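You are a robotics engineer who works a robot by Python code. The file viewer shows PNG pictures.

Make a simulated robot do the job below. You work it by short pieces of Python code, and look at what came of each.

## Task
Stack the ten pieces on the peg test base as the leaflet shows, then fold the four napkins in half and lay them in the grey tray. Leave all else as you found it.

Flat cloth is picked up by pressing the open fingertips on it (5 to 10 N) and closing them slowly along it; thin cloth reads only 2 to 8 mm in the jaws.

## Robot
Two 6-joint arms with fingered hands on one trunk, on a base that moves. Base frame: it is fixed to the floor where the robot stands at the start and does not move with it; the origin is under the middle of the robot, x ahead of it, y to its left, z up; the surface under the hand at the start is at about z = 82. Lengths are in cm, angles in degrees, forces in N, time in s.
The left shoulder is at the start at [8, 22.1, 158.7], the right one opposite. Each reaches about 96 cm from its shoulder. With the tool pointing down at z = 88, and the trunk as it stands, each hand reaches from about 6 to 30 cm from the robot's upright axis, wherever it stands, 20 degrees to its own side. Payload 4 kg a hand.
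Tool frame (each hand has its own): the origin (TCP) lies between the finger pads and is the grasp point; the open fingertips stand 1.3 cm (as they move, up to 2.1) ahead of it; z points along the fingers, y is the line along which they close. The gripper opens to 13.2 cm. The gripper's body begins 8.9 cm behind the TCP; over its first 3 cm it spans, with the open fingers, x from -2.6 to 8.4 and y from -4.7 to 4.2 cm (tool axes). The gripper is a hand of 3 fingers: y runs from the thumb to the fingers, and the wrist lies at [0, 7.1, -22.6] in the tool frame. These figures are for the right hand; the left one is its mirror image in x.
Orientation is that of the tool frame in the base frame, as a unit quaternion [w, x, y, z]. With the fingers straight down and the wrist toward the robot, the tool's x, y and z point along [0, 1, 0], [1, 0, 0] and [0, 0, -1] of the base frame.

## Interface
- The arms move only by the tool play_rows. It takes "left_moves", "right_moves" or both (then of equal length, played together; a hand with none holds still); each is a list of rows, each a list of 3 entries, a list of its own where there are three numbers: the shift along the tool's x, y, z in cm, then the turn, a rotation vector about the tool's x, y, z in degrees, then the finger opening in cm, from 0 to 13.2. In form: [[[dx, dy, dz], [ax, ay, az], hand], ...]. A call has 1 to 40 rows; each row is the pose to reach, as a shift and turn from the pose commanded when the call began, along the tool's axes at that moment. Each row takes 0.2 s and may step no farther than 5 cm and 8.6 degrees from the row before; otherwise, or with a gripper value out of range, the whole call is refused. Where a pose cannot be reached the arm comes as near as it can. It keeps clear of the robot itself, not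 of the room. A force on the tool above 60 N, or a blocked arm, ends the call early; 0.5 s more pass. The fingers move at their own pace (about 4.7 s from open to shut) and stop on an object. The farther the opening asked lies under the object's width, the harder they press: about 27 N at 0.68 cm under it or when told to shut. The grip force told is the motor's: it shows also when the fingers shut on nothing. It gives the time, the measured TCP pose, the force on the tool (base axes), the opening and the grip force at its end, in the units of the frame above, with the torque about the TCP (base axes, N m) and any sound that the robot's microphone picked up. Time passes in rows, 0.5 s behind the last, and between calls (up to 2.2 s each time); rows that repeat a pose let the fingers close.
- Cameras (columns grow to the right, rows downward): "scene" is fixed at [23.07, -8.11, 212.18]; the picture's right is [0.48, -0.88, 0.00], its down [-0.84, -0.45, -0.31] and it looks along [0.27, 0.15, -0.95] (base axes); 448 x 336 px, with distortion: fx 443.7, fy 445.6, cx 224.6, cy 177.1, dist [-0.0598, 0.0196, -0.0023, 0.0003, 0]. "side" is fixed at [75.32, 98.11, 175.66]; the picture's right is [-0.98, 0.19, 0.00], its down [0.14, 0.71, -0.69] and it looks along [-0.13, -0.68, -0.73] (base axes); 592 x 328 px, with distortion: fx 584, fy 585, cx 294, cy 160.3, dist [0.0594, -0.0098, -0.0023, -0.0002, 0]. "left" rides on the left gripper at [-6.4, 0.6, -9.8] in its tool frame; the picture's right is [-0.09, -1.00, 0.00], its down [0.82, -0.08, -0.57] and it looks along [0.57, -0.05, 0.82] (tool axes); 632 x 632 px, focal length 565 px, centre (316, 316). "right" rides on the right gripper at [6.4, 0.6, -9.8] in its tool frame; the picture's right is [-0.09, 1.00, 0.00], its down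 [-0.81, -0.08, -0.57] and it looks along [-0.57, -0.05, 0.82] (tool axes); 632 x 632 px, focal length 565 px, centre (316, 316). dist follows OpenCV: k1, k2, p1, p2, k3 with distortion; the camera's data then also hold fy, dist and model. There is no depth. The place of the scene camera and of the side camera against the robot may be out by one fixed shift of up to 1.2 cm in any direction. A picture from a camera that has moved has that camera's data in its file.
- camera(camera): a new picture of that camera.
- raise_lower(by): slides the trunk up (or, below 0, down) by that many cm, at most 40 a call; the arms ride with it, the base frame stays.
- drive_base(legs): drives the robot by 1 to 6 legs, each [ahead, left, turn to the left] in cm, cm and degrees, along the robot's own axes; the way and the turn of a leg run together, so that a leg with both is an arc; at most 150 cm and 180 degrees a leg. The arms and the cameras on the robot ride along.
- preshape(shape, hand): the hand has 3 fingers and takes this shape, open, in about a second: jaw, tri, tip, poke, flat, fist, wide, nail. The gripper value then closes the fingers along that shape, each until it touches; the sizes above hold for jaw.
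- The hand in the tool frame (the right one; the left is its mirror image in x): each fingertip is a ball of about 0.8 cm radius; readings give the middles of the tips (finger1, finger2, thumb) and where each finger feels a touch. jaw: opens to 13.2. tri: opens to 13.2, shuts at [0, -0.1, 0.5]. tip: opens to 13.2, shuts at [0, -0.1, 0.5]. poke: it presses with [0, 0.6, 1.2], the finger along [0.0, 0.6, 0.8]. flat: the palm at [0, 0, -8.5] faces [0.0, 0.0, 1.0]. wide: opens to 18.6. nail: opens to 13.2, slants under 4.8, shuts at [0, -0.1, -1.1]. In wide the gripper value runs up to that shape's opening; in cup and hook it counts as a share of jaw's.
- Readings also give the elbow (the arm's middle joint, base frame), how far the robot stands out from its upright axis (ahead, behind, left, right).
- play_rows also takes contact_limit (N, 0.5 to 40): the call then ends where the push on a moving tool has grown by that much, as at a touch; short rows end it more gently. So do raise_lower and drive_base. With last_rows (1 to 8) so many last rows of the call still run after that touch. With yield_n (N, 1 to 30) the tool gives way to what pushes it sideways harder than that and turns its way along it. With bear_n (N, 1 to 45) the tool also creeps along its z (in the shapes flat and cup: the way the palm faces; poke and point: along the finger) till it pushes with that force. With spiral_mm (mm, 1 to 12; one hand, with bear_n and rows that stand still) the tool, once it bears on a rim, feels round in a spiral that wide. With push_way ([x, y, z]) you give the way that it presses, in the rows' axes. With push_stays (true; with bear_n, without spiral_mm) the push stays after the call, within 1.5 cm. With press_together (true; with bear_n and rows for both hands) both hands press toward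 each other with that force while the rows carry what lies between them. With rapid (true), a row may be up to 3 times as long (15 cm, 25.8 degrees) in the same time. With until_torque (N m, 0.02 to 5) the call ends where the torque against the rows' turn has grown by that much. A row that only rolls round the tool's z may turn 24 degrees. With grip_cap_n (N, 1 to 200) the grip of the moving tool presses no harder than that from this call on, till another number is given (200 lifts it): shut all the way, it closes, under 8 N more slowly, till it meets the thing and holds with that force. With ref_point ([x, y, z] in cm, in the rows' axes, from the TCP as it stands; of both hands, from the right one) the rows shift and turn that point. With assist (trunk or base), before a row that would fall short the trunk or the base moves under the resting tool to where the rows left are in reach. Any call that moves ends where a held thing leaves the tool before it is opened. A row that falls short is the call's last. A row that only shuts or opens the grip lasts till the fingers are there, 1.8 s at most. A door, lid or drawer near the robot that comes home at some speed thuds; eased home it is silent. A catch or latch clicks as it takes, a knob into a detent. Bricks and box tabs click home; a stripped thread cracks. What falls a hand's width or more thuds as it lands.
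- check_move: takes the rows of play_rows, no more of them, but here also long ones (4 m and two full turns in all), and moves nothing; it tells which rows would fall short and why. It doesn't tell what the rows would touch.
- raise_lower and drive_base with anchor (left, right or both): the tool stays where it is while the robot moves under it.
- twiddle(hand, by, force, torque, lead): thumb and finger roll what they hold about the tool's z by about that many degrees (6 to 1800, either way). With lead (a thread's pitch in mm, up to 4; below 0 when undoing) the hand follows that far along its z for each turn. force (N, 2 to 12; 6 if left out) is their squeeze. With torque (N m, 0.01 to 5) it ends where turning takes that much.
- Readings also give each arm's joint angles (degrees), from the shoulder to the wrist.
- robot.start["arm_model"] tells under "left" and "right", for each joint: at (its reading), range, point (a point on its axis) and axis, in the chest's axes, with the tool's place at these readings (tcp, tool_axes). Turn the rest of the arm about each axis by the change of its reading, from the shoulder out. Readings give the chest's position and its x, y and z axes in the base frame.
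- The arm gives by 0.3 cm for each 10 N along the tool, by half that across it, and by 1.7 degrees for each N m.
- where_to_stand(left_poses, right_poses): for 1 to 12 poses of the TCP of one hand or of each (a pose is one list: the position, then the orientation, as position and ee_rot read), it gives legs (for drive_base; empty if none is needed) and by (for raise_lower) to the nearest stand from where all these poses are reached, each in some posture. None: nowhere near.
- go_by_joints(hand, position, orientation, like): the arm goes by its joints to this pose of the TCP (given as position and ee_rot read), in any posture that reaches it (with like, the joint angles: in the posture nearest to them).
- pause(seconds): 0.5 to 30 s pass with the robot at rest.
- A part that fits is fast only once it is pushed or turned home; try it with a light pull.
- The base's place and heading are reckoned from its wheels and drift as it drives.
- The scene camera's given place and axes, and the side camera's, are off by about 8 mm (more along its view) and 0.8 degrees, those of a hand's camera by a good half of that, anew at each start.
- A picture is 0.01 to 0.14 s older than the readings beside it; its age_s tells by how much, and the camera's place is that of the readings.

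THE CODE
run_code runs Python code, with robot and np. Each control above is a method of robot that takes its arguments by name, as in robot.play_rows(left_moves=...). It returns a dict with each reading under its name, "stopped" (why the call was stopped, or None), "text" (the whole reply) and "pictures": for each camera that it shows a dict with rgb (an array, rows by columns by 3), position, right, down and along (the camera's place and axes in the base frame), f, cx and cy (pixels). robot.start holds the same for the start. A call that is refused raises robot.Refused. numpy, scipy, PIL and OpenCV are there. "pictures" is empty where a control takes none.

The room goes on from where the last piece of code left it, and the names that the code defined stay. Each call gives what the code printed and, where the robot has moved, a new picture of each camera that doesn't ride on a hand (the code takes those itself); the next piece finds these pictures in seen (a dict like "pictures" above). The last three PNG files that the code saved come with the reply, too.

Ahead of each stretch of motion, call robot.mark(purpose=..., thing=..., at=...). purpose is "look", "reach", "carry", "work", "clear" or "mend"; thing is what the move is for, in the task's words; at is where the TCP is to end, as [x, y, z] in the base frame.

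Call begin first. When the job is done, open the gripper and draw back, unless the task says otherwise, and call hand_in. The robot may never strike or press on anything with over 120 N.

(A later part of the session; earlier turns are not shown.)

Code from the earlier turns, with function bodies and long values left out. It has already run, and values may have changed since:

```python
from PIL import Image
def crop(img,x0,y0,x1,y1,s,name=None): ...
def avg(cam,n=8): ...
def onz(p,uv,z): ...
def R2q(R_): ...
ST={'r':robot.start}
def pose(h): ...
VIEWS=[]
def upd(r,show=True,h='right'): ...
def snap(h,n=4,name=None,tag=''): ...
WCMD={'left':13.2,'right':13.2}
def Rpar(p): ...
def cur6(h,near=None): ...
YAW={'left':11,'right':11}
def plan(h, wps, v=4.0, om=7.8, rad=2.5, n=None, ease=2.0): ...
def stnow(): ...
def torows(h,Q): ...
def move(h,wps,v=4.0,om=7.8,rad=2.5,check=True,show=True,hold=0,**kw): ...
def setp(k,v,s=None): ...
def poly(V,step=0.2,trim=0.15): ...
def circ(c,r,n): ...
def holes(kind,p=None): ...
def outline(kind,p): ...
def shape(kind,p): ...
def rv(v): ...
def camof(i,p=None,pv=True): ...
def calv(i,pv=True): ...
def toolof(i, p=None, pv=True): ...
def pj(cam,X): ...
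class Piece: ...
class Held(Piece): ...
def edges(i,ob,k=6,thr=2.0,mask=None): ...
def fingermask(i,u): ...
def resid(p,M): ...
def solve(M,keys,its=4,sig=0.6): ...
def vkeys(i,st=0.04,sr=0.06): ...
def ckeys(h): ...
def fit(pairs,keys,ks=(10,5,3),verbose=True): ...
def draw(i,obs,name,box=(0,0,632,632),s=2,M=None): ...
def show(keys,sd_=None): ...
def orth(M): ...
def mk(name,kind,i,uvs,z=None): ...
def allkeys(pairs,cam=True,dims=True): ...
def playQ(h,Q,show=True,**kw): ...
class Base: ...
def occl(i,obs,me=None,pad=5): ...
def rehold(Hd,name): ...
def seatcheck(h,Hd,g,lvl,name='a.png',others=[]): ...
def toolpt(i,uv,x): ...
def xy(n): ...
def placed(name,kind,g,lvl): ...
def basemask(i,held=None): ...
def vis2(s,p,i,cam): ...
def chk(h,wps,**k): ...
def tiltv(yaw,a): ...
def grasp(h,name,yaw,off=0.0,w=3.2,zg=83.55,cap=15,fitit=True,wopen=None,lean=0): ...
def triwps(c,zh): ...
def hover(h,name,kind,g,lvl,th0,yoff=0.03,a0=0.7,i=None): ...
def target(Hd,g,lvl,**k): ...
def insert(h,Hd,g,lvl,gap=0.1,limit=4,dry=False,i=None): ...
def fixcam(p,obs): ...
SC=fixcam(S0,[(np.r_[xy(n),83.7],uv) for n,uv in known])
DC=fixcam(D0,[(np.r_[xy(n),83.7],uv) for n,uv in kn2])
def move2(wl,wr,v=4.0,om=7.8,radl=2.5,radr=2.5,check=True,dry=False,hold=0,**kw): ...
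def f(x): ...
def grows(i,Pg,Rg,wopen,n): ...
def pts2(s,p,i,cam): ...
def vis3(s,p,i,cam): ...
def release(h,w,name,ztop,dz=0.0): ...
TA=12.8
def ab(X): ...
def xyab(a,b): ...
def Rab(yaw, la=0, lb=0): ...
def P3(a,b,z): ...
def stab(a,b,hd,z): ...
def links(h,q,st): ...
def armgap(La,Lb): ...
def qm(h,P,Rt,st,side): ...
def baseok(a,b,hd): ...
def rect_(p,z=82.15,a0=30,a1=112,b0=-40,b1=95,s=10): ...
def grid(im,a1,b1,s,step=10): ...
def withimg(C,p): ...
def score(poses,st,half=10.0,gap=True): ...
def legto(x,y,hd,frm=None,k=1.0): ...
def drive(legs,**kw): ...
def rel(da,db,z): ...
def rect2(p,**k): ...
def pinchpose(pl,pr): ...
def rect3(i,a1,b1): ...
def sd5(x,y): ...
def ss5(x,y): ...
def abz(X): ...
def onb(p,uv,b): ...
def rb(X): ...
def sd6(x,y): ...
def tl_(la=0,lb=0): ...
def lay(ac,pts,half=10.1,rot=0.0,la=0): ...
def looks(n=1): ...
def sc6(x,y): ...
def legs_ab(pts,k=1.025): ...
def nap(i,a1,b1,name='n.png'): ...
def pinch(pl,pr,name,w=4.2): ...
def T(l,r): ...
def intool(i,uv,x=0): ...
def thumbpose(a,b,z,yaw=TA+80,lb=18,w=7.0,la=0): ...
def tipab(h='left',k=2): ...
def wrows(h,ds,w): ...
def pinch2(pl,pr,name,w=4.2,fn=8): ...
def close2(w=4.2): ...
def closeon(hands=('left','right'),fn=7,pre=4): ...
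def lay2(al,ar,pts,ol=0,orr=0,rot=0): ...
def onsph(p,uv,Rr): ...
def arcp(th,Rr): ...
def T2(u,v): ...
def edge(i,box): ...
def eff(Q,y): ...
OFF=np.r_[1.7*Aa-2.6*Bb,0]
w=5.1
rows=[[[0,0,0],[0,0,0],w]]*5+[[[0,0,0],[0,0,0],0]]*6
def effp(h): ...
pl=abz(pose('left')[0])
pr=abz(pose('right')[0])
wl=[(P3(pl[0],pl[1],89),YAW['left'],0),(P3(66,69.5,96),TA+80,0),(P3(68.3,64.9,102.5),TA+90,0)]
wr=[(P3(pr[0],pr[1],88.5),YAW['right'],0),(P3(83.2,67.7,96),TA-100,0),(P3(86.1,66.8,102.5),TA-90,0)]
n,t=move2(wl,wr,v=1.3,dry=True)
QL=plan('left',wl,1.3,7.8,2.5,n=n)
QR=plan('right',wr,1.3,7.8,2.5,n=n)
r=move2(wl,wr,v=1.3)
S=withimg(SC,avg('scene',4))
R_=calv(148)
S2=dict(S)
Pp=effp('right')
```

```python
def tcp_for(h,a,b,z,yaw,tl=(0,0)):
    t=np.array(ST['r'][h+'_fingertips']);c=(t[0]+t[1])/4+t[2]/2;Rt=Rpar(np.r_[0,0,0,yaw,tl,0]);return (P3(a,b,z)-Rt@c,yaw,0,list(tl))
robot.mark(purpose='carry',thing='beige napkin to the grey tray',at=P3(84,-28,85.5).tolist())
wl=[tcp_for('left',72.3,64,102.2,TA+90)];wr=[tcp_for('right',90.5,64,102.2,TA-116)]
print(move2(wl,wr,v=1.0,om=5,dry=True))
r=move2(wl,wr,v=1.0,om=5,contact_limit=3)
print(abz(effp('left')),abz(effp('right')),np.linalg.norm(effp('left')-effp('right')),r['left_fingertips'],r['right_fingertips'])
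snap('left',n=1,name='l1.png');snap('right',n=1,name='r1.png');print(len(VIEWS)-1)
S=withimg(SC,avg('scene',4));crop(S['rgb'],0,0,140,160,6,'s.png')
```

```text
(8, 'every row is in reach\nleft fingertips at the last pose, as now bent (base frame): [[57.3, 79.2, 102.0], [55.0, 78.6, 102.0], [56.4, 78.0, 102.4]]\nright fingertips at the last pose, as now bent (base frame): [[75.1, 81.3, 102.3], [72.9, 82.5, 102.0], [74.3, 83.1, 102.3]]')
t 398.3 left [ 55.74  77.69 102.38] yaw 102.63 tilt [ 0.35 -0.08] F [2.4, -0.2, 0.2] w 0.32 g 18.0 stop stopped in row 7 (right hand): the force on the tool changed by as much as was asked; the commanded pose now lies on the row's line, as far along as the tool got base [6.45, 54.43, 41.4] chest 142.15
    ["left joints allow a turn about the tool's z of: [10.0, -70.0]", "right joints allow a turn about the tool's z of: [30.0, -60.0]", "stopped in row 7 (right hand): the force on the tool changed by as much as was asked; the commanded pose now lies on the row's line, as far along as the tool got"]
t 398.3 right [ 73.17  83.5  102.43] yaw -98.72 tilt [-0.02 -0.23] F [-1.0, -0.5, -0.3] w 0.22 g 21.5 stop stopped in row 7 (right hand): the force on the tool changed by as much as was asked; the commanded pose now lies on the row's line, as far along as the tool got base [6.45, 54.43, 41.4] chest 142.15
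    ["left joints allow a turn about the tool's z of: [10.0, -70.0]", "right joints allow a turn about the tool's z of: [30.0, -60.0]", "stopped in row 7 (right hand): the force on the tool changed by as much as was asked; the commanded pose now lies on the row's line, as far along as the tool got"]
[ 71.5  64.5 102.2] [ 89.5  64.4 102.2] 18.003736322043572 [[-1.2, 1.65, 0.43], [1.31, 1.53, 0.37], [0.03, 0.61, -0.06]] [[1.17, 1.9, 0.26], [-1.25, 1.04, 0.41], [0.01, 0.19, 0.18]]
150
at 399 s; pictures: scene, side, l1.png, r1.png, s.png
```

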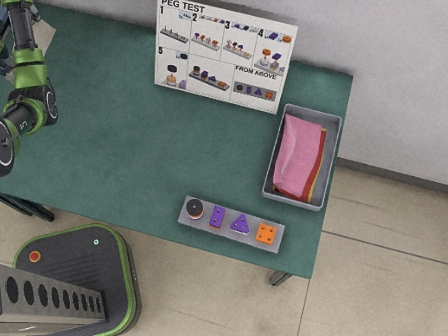

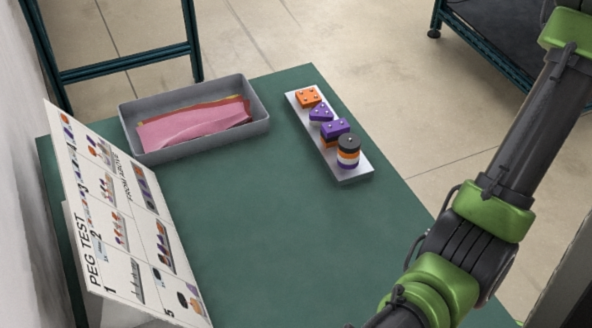

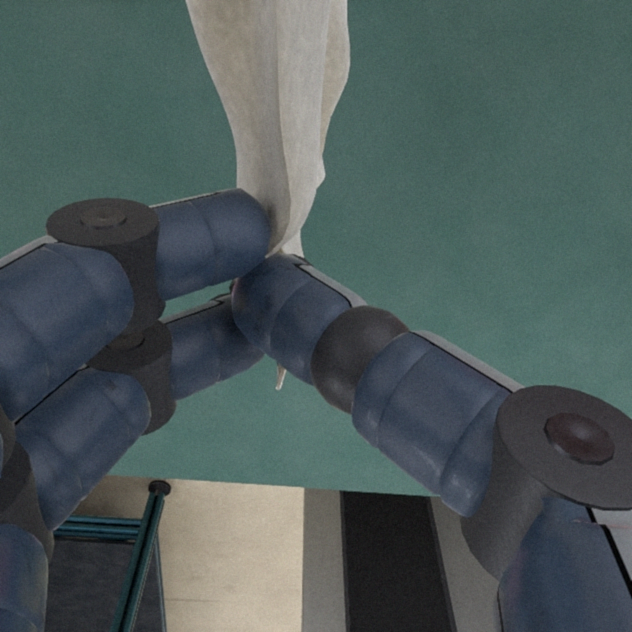

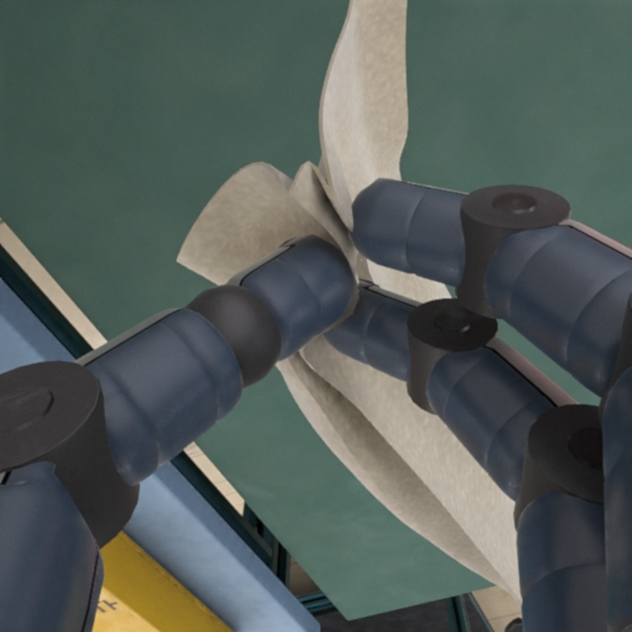

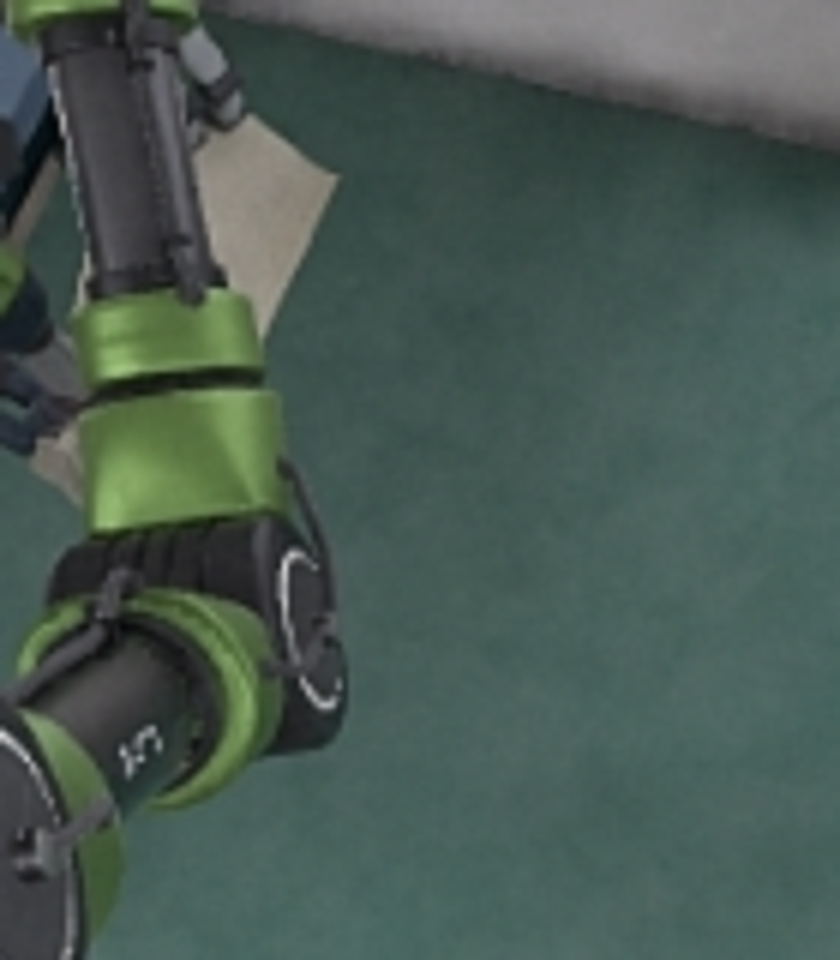

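```python
r=move2([tcp_for('left',72.1,64.3,102.2,TA+90)],[tcp_for('right',89.35,64.3,102.2,YAW['right'])],v=0.6,om=5)
print(np.linalg.norm(effp('left')-effp('right')))
legs=legs_ab([(8.8,24,28.7),(7.9,-24,28.8),(11.0,-37.5,29)]);print(legs)
r=drive(legs)
print(abz(effp('left')),abz(effp('right')))
looks(2);i=len(VIEWS)-1
ims=[grid(rect_(calv(j),z=87.05,a0=55,a1=95,b0=-37,b1=-9,s=16),95,-9,16,5) for j in (111,i-1,112,i)]
Image.fromarray(np.hstack(ims)).save('cmp.png');Image.fromarray(np.hstack([VIEWS[i-1]['rgb'],VIEWS[i]['rgb']])).save('lr.png')
```

```text
t 399.9 left [ 56.35  77.61 102.31] yaw 103.10 tilt [-0.47  0.06] F [-0.1, -0.3, -0.1] w 0.32 g 18.4 stop None base [6.45, 54.43, 41.4] chest 142.15
    ["left joints allow a turn about the tool's z of: [10.0, -70.0]", "right joints allow a turn about the tool's z of: [30.0, -60.0]"]
t 399.9 right [ 73.09  83.37 102.49] yaw -99.52 tilt [0.12 0.1 ] F [0.4, 0.4, 0.0] w 0.22 g 21.7 stop None base [6.45, 54.43, 41.4] chest 142.15
    ["left joints allow a turn about the tool's z of: [10.0, -70.0]", "right joints allow a turn about the tool's z of: [30.0, -60.0]"]
17.279173909451643
[[-22.18, -20.18, 0.1], [-24.47, -42.69, 0.1], [-3.91, -13.65, 0.2]]
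t 406.0 left [ 67.83 -10.47 102.34] yaw 104.25 tilt [-0.48  0.17] F [0.4, -0.5, 0.3] w 0.32 g 18.1 stop None base [18.47, -34.56, 42.1] chest 142.14
t 406.0 right [ 84.47  -4.37 102.45] yaw -98.38 tilt [0.01 0.11] F [0.3, 0.1, 0.2] w 0.22 g 22.0 stop None base [18.47, -34.56, 42.1] chest 142.14
stand ab [ 10.35 -37.79] 29.3
[ 63.8 -24.1 102.2] [ 81.1 -23.7 102.2]
152
at 407 s; pictures: scene, side, d6.png, cmp.png, lr.png
```

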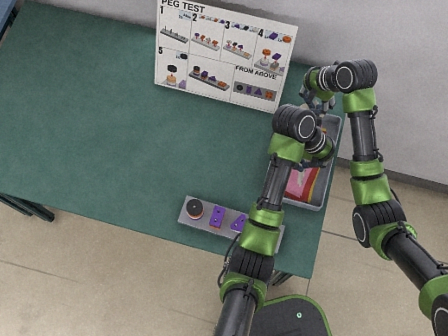

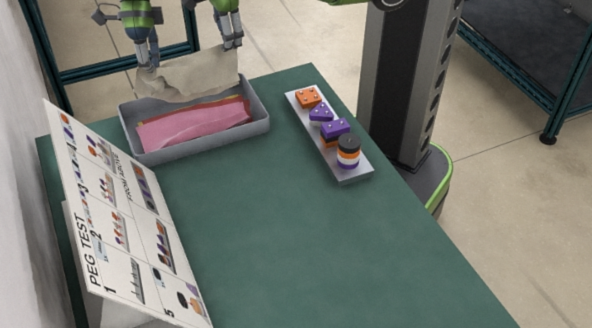

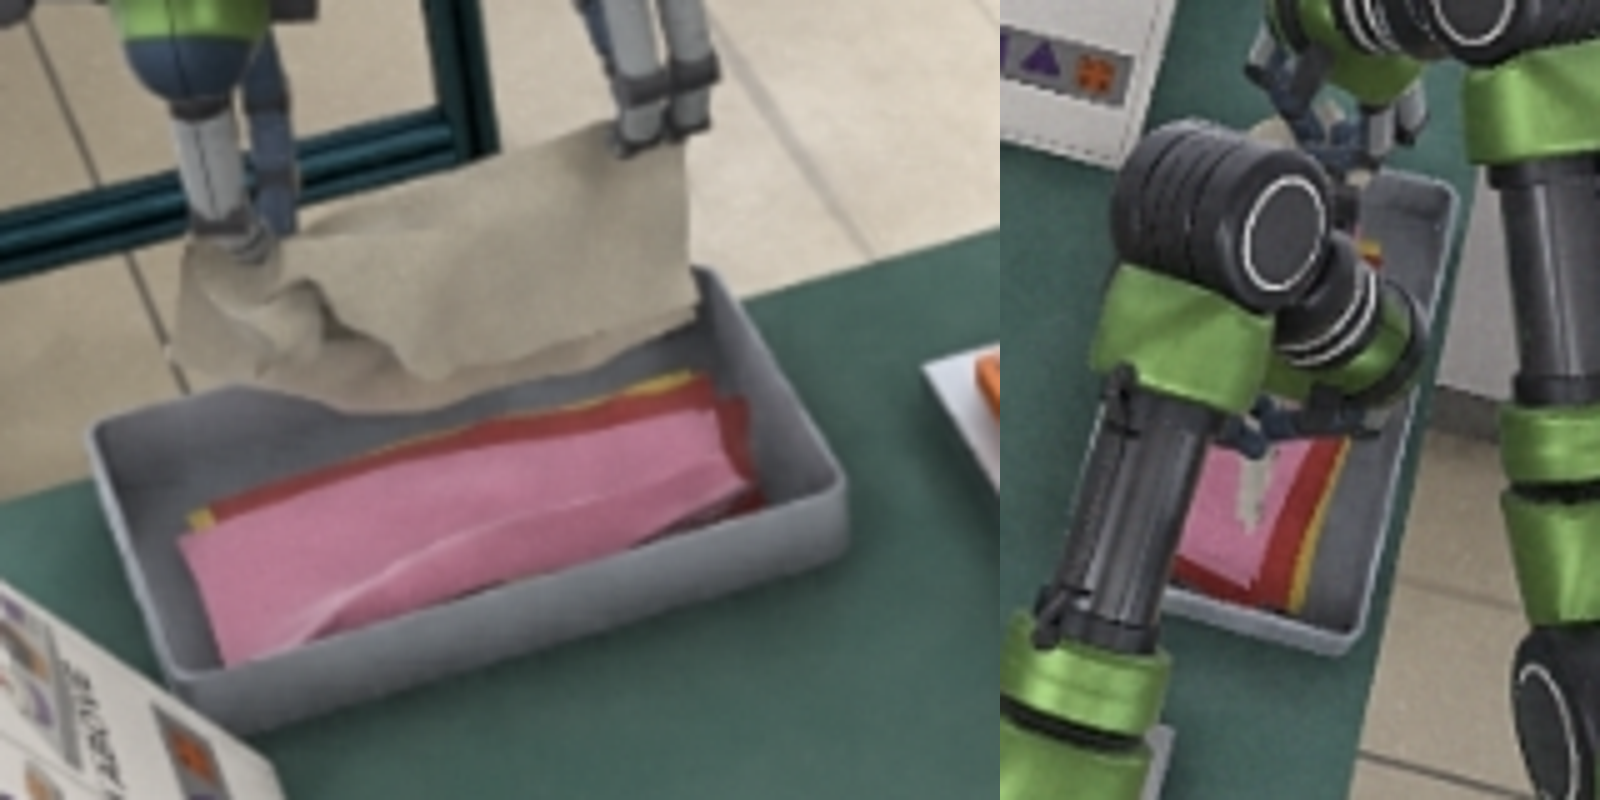

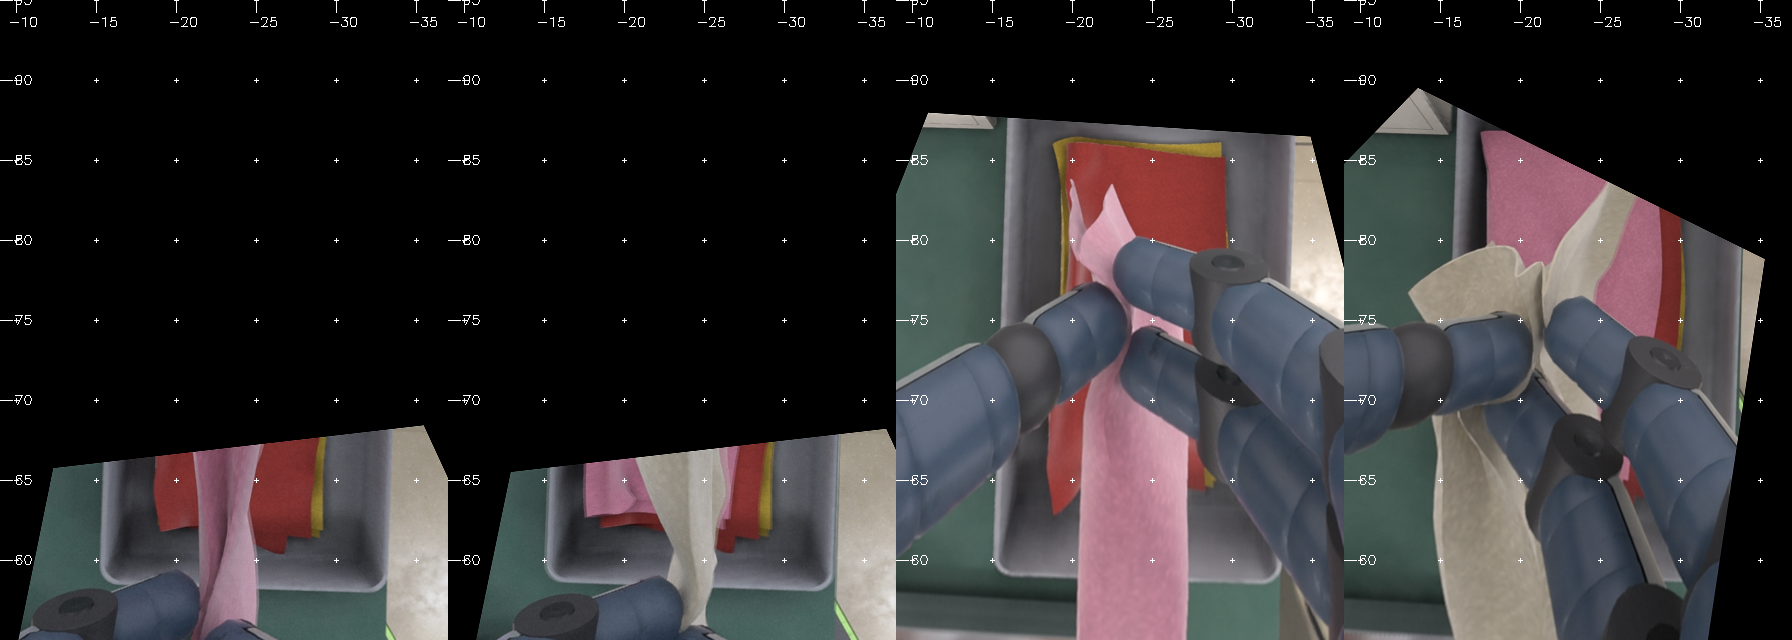

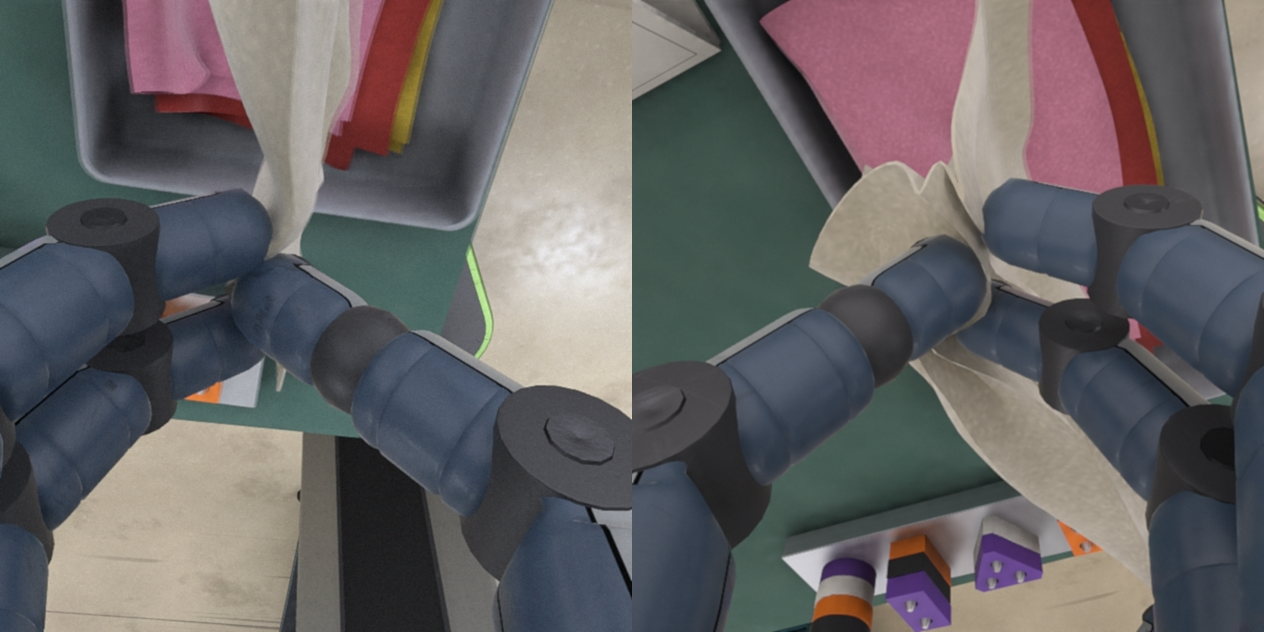

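```python
D=withimg(DC,avg('side',24));im=crop(D['rgb'],122,35,252,115,14);
a=np.array(im).astype(float);a=np.clip((a-70)*2.0,0,255).astype(np.uint8);Image.fromarray(a).save('d.png')
crop(VIEWS[152]['rgb'],150,130,450,450,4,'c.png')
```

```text
at 407 s; pictures: d.png, c.png
```

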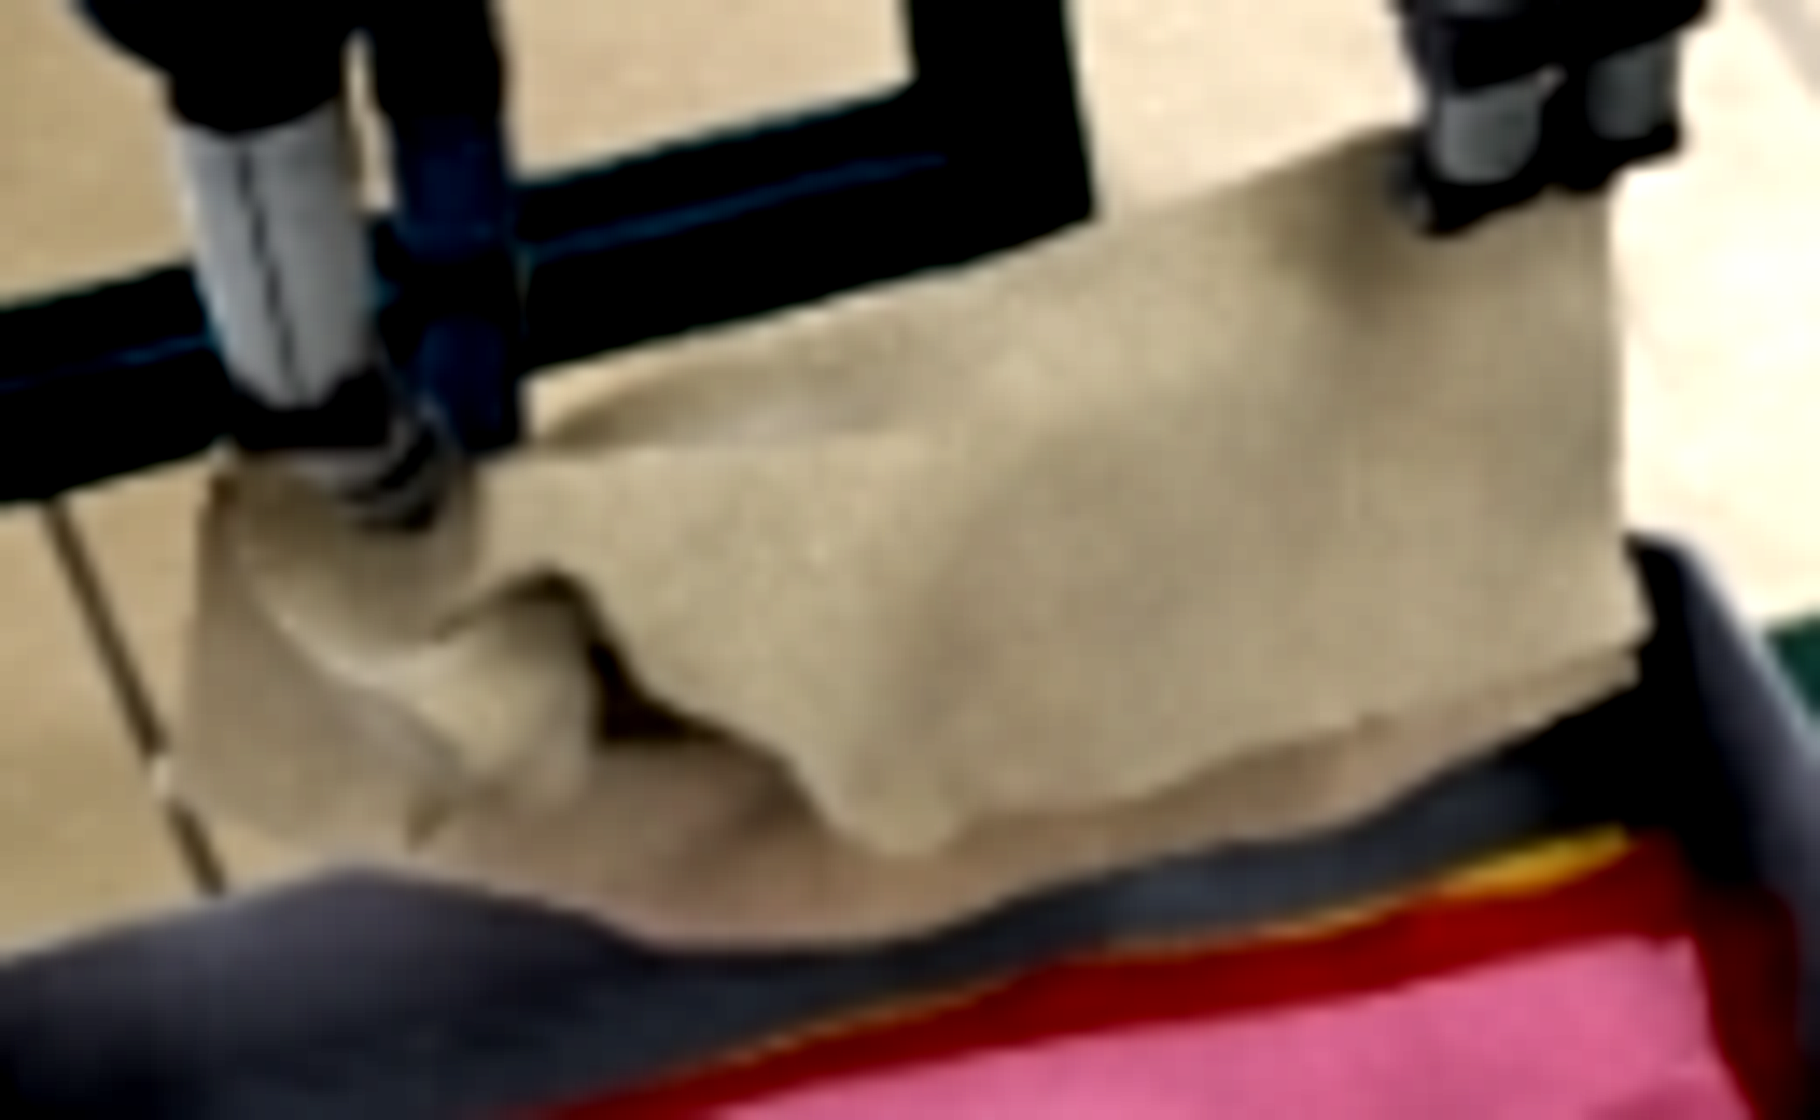

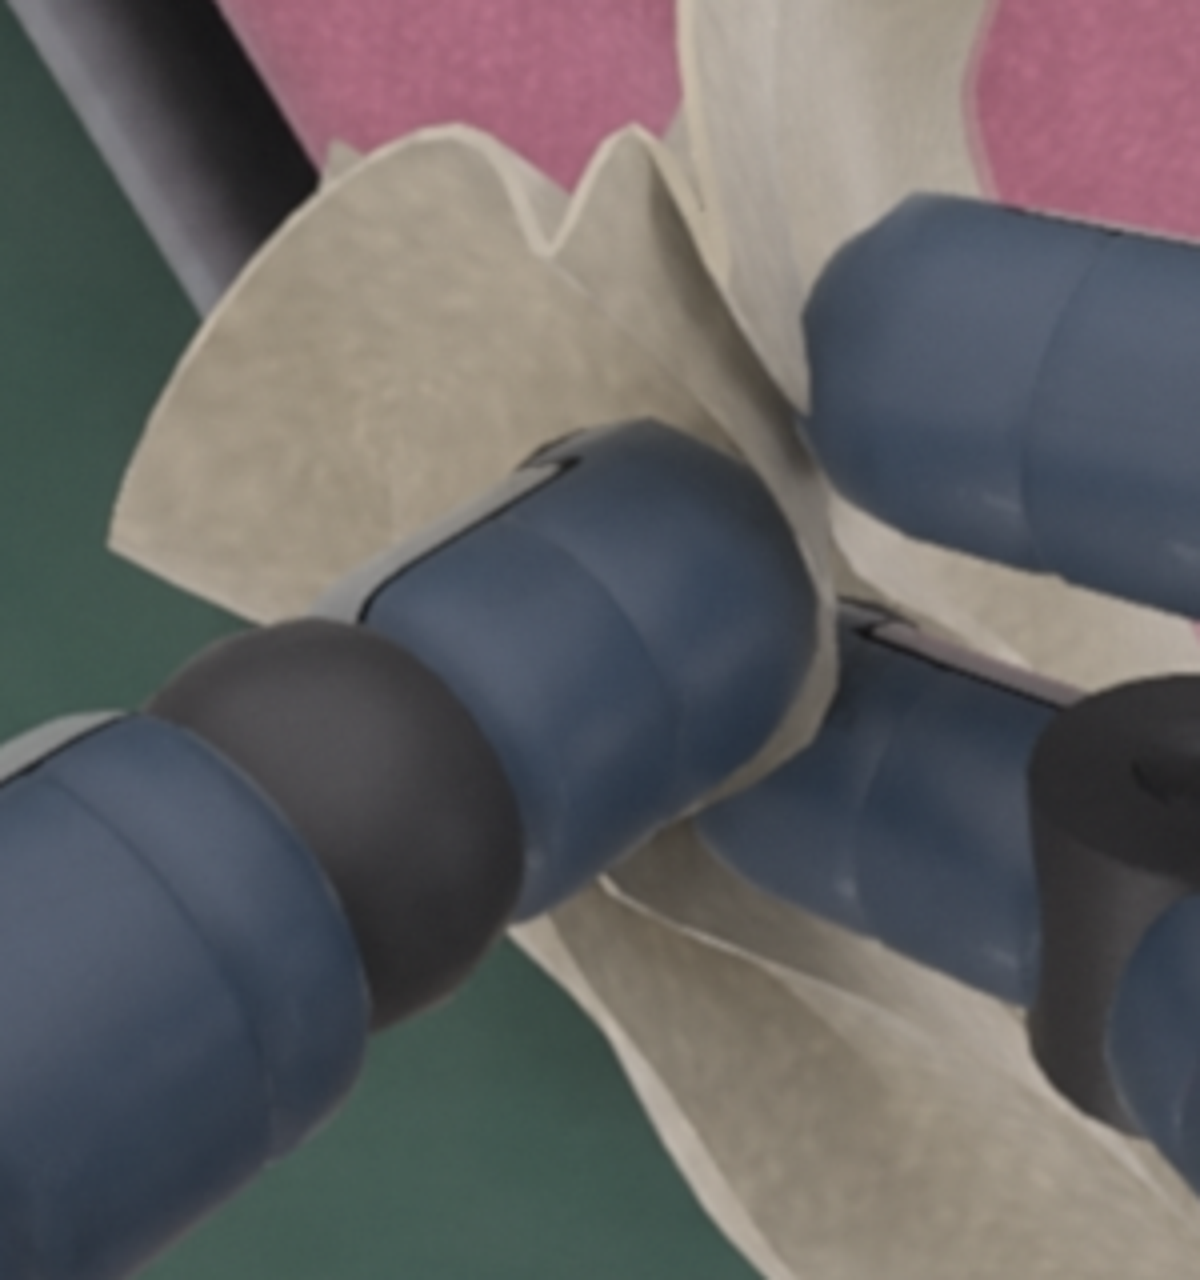

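```python
robot.mark(purpose='mend',thing='beige napkin: free its caught edge on the table',at=P3(75,36,85).tolist())
r=drive(legs_ab([(7.7,-20,29.2),(4.5,11,29)]))
el=abz(effp('left'));er=abz(effp('right'));print(el,er)
def two(pts,al,ar,yl=TA+90,yr=TA-105):
    return [tcp_for('left',al,b,z,yl) for b,z in pts],[tcp_for('right',ar,b,z,yr) for b,z in pts]
wl,wr=two([(23.5,95),(26,92),(32,87.5),(37,84.6)],57.6,74.8)
print(move2(wl,wr,v=1.3,dry=True))
snap('left',n=1,name='l1.png');snap('right',n=1,name='r1.png')
```

```text
t 410.9 left [ 51.44  35.98 102.33] yaw 103.55 tilt [-0.46 -0.05] F [0.8, -0.9, -0.5] w 0.32 g 18.0 stop None base [2.12, 11.91, 41.8] chest 142.14
t 410.9 right [ 68.13  41.91 102.43] yaw -98.95 tilt [ 0.11 -0.01] F [0.4, -0.1, 0.2] w 0.22 g 22.6 stop None base [2.12, 11.91, 41.8] chest 142.14
stand ab [ 4.71 11.14] 28.999999999999996
[ 58.1  24.8 102.2] [ 75.4  25.  102.2]
(21, 'every row is in reach\nleft fingertips at the last pose, as now bent (base frame): [[49.1, 49.5, 84.4], [46.7, 48.8, 84.4], [48.1, 48.2, 84.8]]\nright fingertips at the last pose, as now bent (base frame): [[66.0, 51.5, 84.7], [63.6, 52.3, 84.4], [64.8, 53.2, 84.7]]')
at 412 s; pictures: scene, side, l1.png, r1.png
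```

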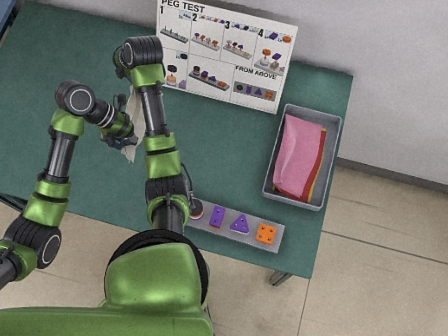

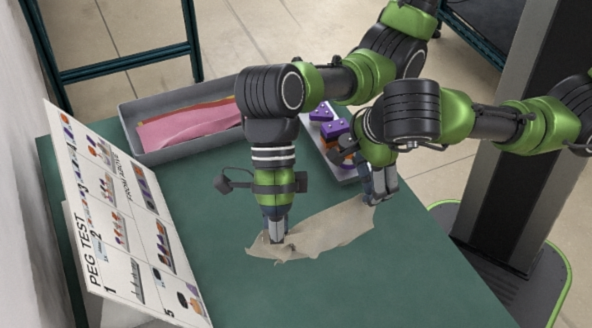

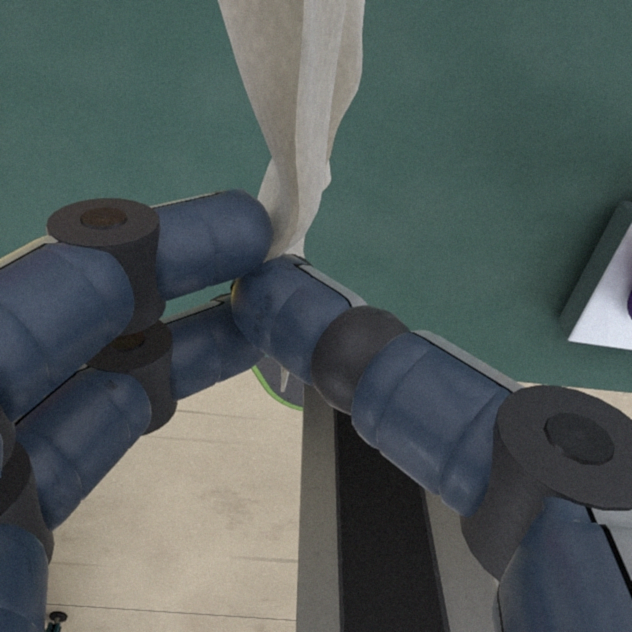

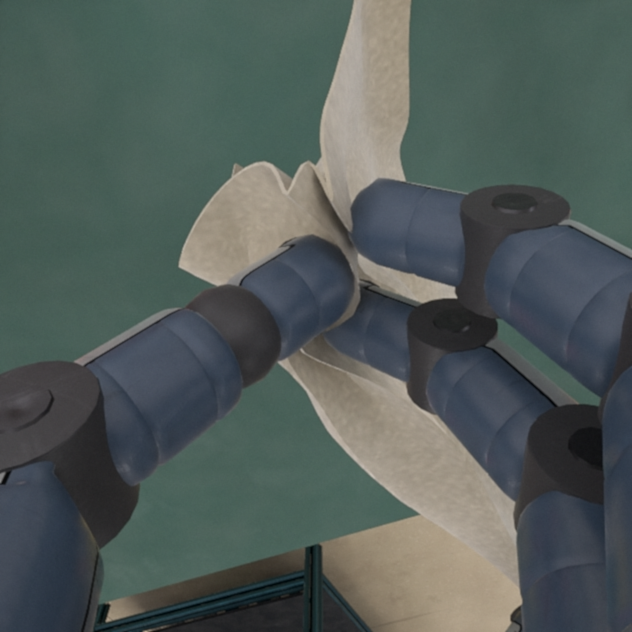

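```python
wl,wr=two([(25,95.2),(27.2,92),(33,87.5),(38.5,84.6)],57.6,74.8)
r=move2(wl,wr,v=1.3)
snap('left',n=1,name='l1.png');snap('right',n=1,name='r1.png');print(len(VIEWS)-1)
S=withimg(SC,avg('scene',4));D=withimg(DC,avg('side',4))
Image.fromarray(np.hstack([np.array(crop(S['rgb'],60,50,200,190,6)),np.array(crop(D['rgb'],230,188,410,328,6))])).save('s.png')
```

```text
t 417.7 left [47.91 49.06 84.83] yaw 103.10 tilt [-0.04  0.34] F [0.7, -1.4, -0.7] w 0.32 g 18.5 stop None base [2.12, 11.9, 41.8] chest 142.15
    ["left joints allow a turn about the tool's z of: [70.0, -80.0]", "right joints allow a turn about the tool's z of: [30.0, -10.0]"]
t 417.7 right [64.51 54.86 84.85] yaw -92.06 tilt [0.12 0.11] F [0.8, 0.3, 0.4] w 0.22 g 21.9 stop None base [2.12, 11.9, 41.8] chest 142.15
    ["left joints allow a turn about the tool's z of: [70.0, -80.0]", "right joints allow a turn about the tool's z of: [30.0, -10.0]"]
156
at 418 s; pictures: scene, side, l1.png, r1.png, s.png
```

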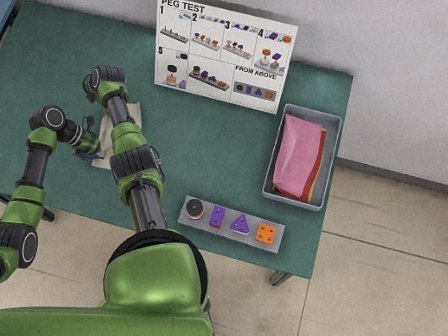

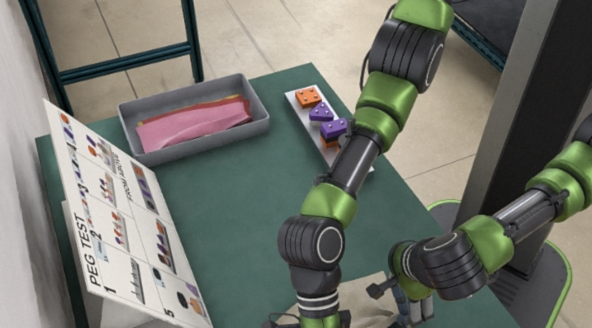

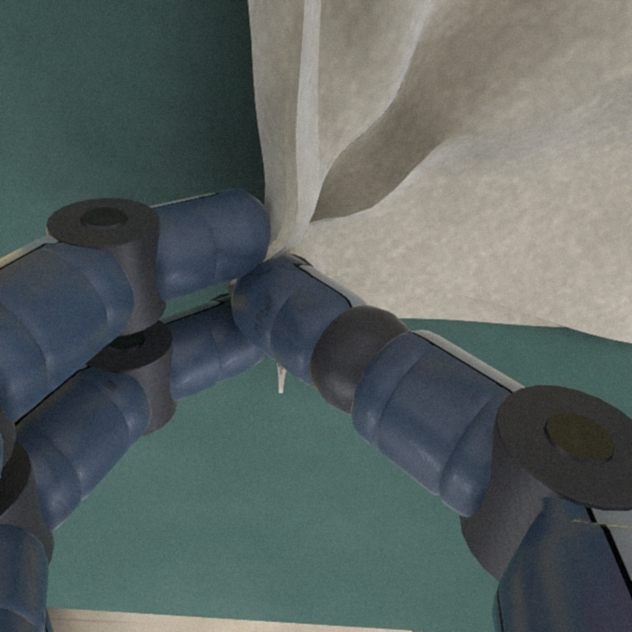

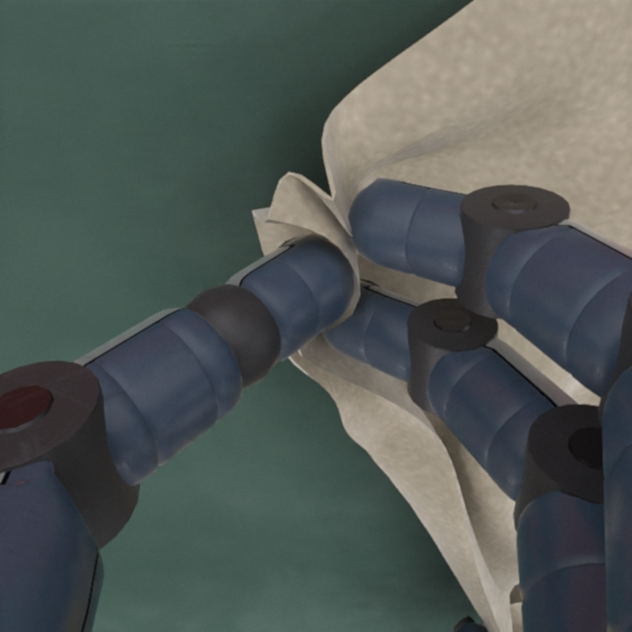

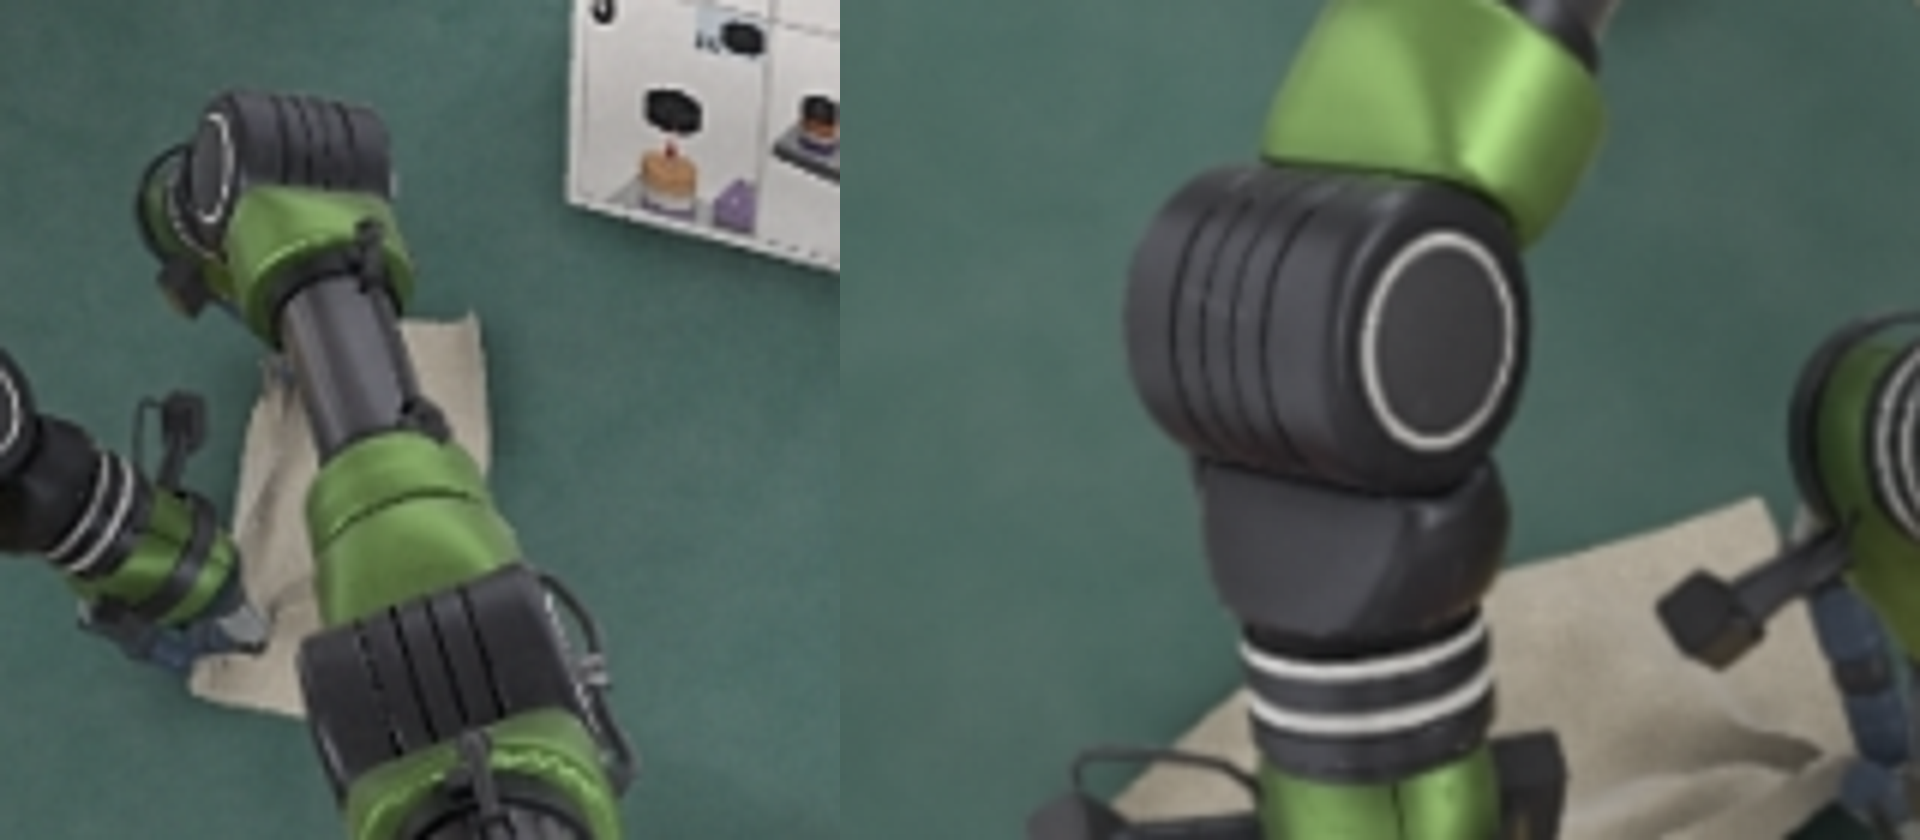

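```python
print(abz(onz(S,(60+474/6,50+314/6),82.3)))
r=robot.play_rows(right_moves=[[[0,0,0],[0,0,0],3.4]]*1);upd(r,True,'right');WCMD['right']=3.4
pr=abz(pose('right')[0])
r=move('right',[(P3(pr[0],pr[1],88.5),TA-105,4.5),(P3(78.5,34,93),TA-100,4.5)],v=1.6,rad=2)
snap('right',n=3,name='r1.png');i=len(VIEWS)-1;print(i)
Image.fromarray(grid(rect_(calv(i),z=82.2,a0=52,a1=86,b0=18,b1=52,s=26),86,52,26,5)).save('n.png')
```

```text
[78.9 32.9 82.3]
t 418.7 right [64.53 54.86 84.86] yaw -92.06 tilt [0.   0.11] F [1.0, 0.2, 0.1] w 3.49 g 0.1 stop None base [2.13, 11.9, 41.8] chest 142.15
    ['left_mean force: [0.8, -1.54, -0.67]', 'right_mean force: [0.84, 0.07, 0.35]', "right joints allow a turn about the tool's z of: [30.0, -10.0]"]
t 421.4 right [68.95 50.48 93.04] yaw -87.59 tilt [ 0.23 -0.22] F [0.2, 0.4, 0.4] w 4.46 g 0.0 stop None base [2.12, 11.9, 41.8] chest 142.15
    ["right joints allow a turn about the tool's z of: [40.0, -30.0]"]
157
at 421 s; pictures: scene, side, r1.png, n.png
```

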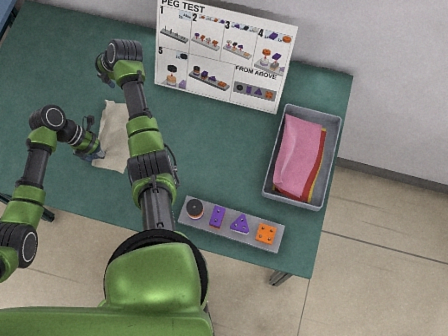

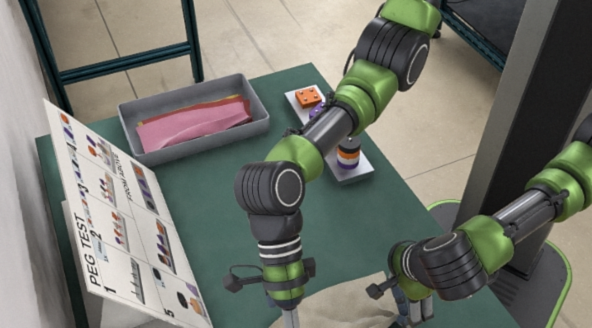

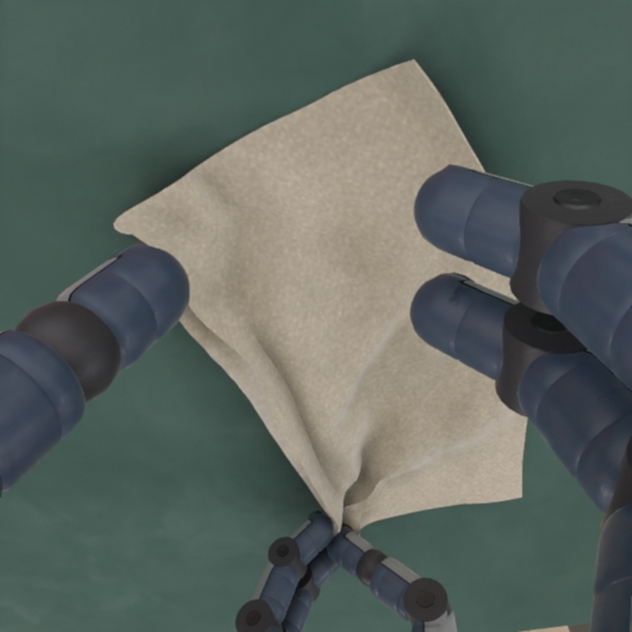

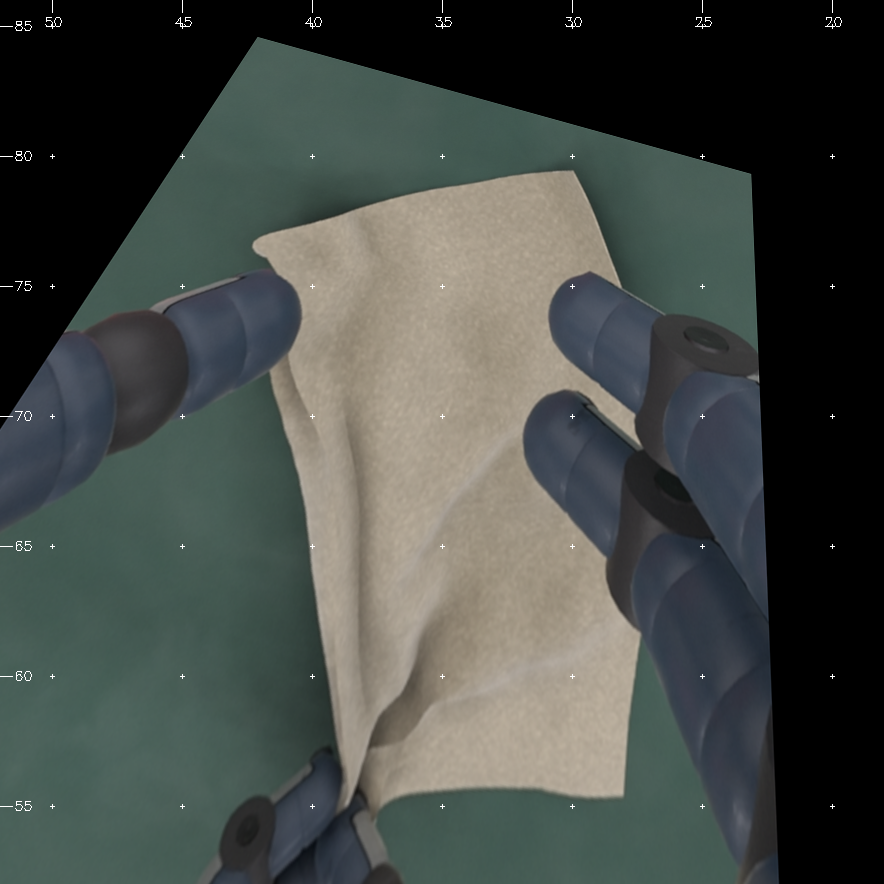

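```python
pr=(76.35,32.55);w=3.4;yr=TA-90+10
wl_=[tcp_for('left',57.6,40,94,TA+90),tcp_for('left',57.5,45,104,TA+90),tcp_for('left',58.5,36,98,TA+90),tcp_for('left',60.5,25,92.5,TA+90)]
wr_=[(P3(76,34,93),yr,0),(P3(75.1,37,104),TA-90,0),(P3(75.4,28,92),TA-90,0),(P3(75.8,17,84.2),TA-90,0)]
print(move2(wl_,wr_,v=2,dry=True)[1].split('\nleft fingertips')[0])
robot.mark(purpose='mend',thing='beige napkin: take its free corner to spread it',at=P3(*pr,83.4).tolist())
r=move('right',[(P3(*pr,87),yr,w),(P3(*pr,83.85),yr,w)],v=2,rad=2)
snap('right',n=1,name='r1.png');i=len(VIEWS)-1;print([tipab('right',k) for k in range(3)])
Image.fromarray(grid(rect_(calv(i),z=82.2,a0=65,a1=83,b0=24,b1=42,s=40),83,42,40,5)).save('n.png')
```

```text
left hand would fall short: row 10, 11, 12 (row 10: joint 5 at its end (1 is at the shoulder); short by 1.6 cm and 0.0 degrees; another posture of the arm reaches the last pose; with assist the robot looks for a place from which the rows are in reach)
t 423.4 right [67.32 48.84 83.71] yaw -67.04 tilt [-0.22 -0.05] F [0.6, 0.1, 0.7] w 3.38 g 0.0 stop None base [2.12, 11.9, 41.8] chest 142.14
    ["right joints allow a turn about the tool's z of: [60.0, 0.0]"]
[array([78.1 , 30.51, 83.21]), array([75.72, 30.14, 83.27]), array([76.05, 35.28, 83.32])]
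at 423 s; pictures: scene, side, r1.png, n.png
```

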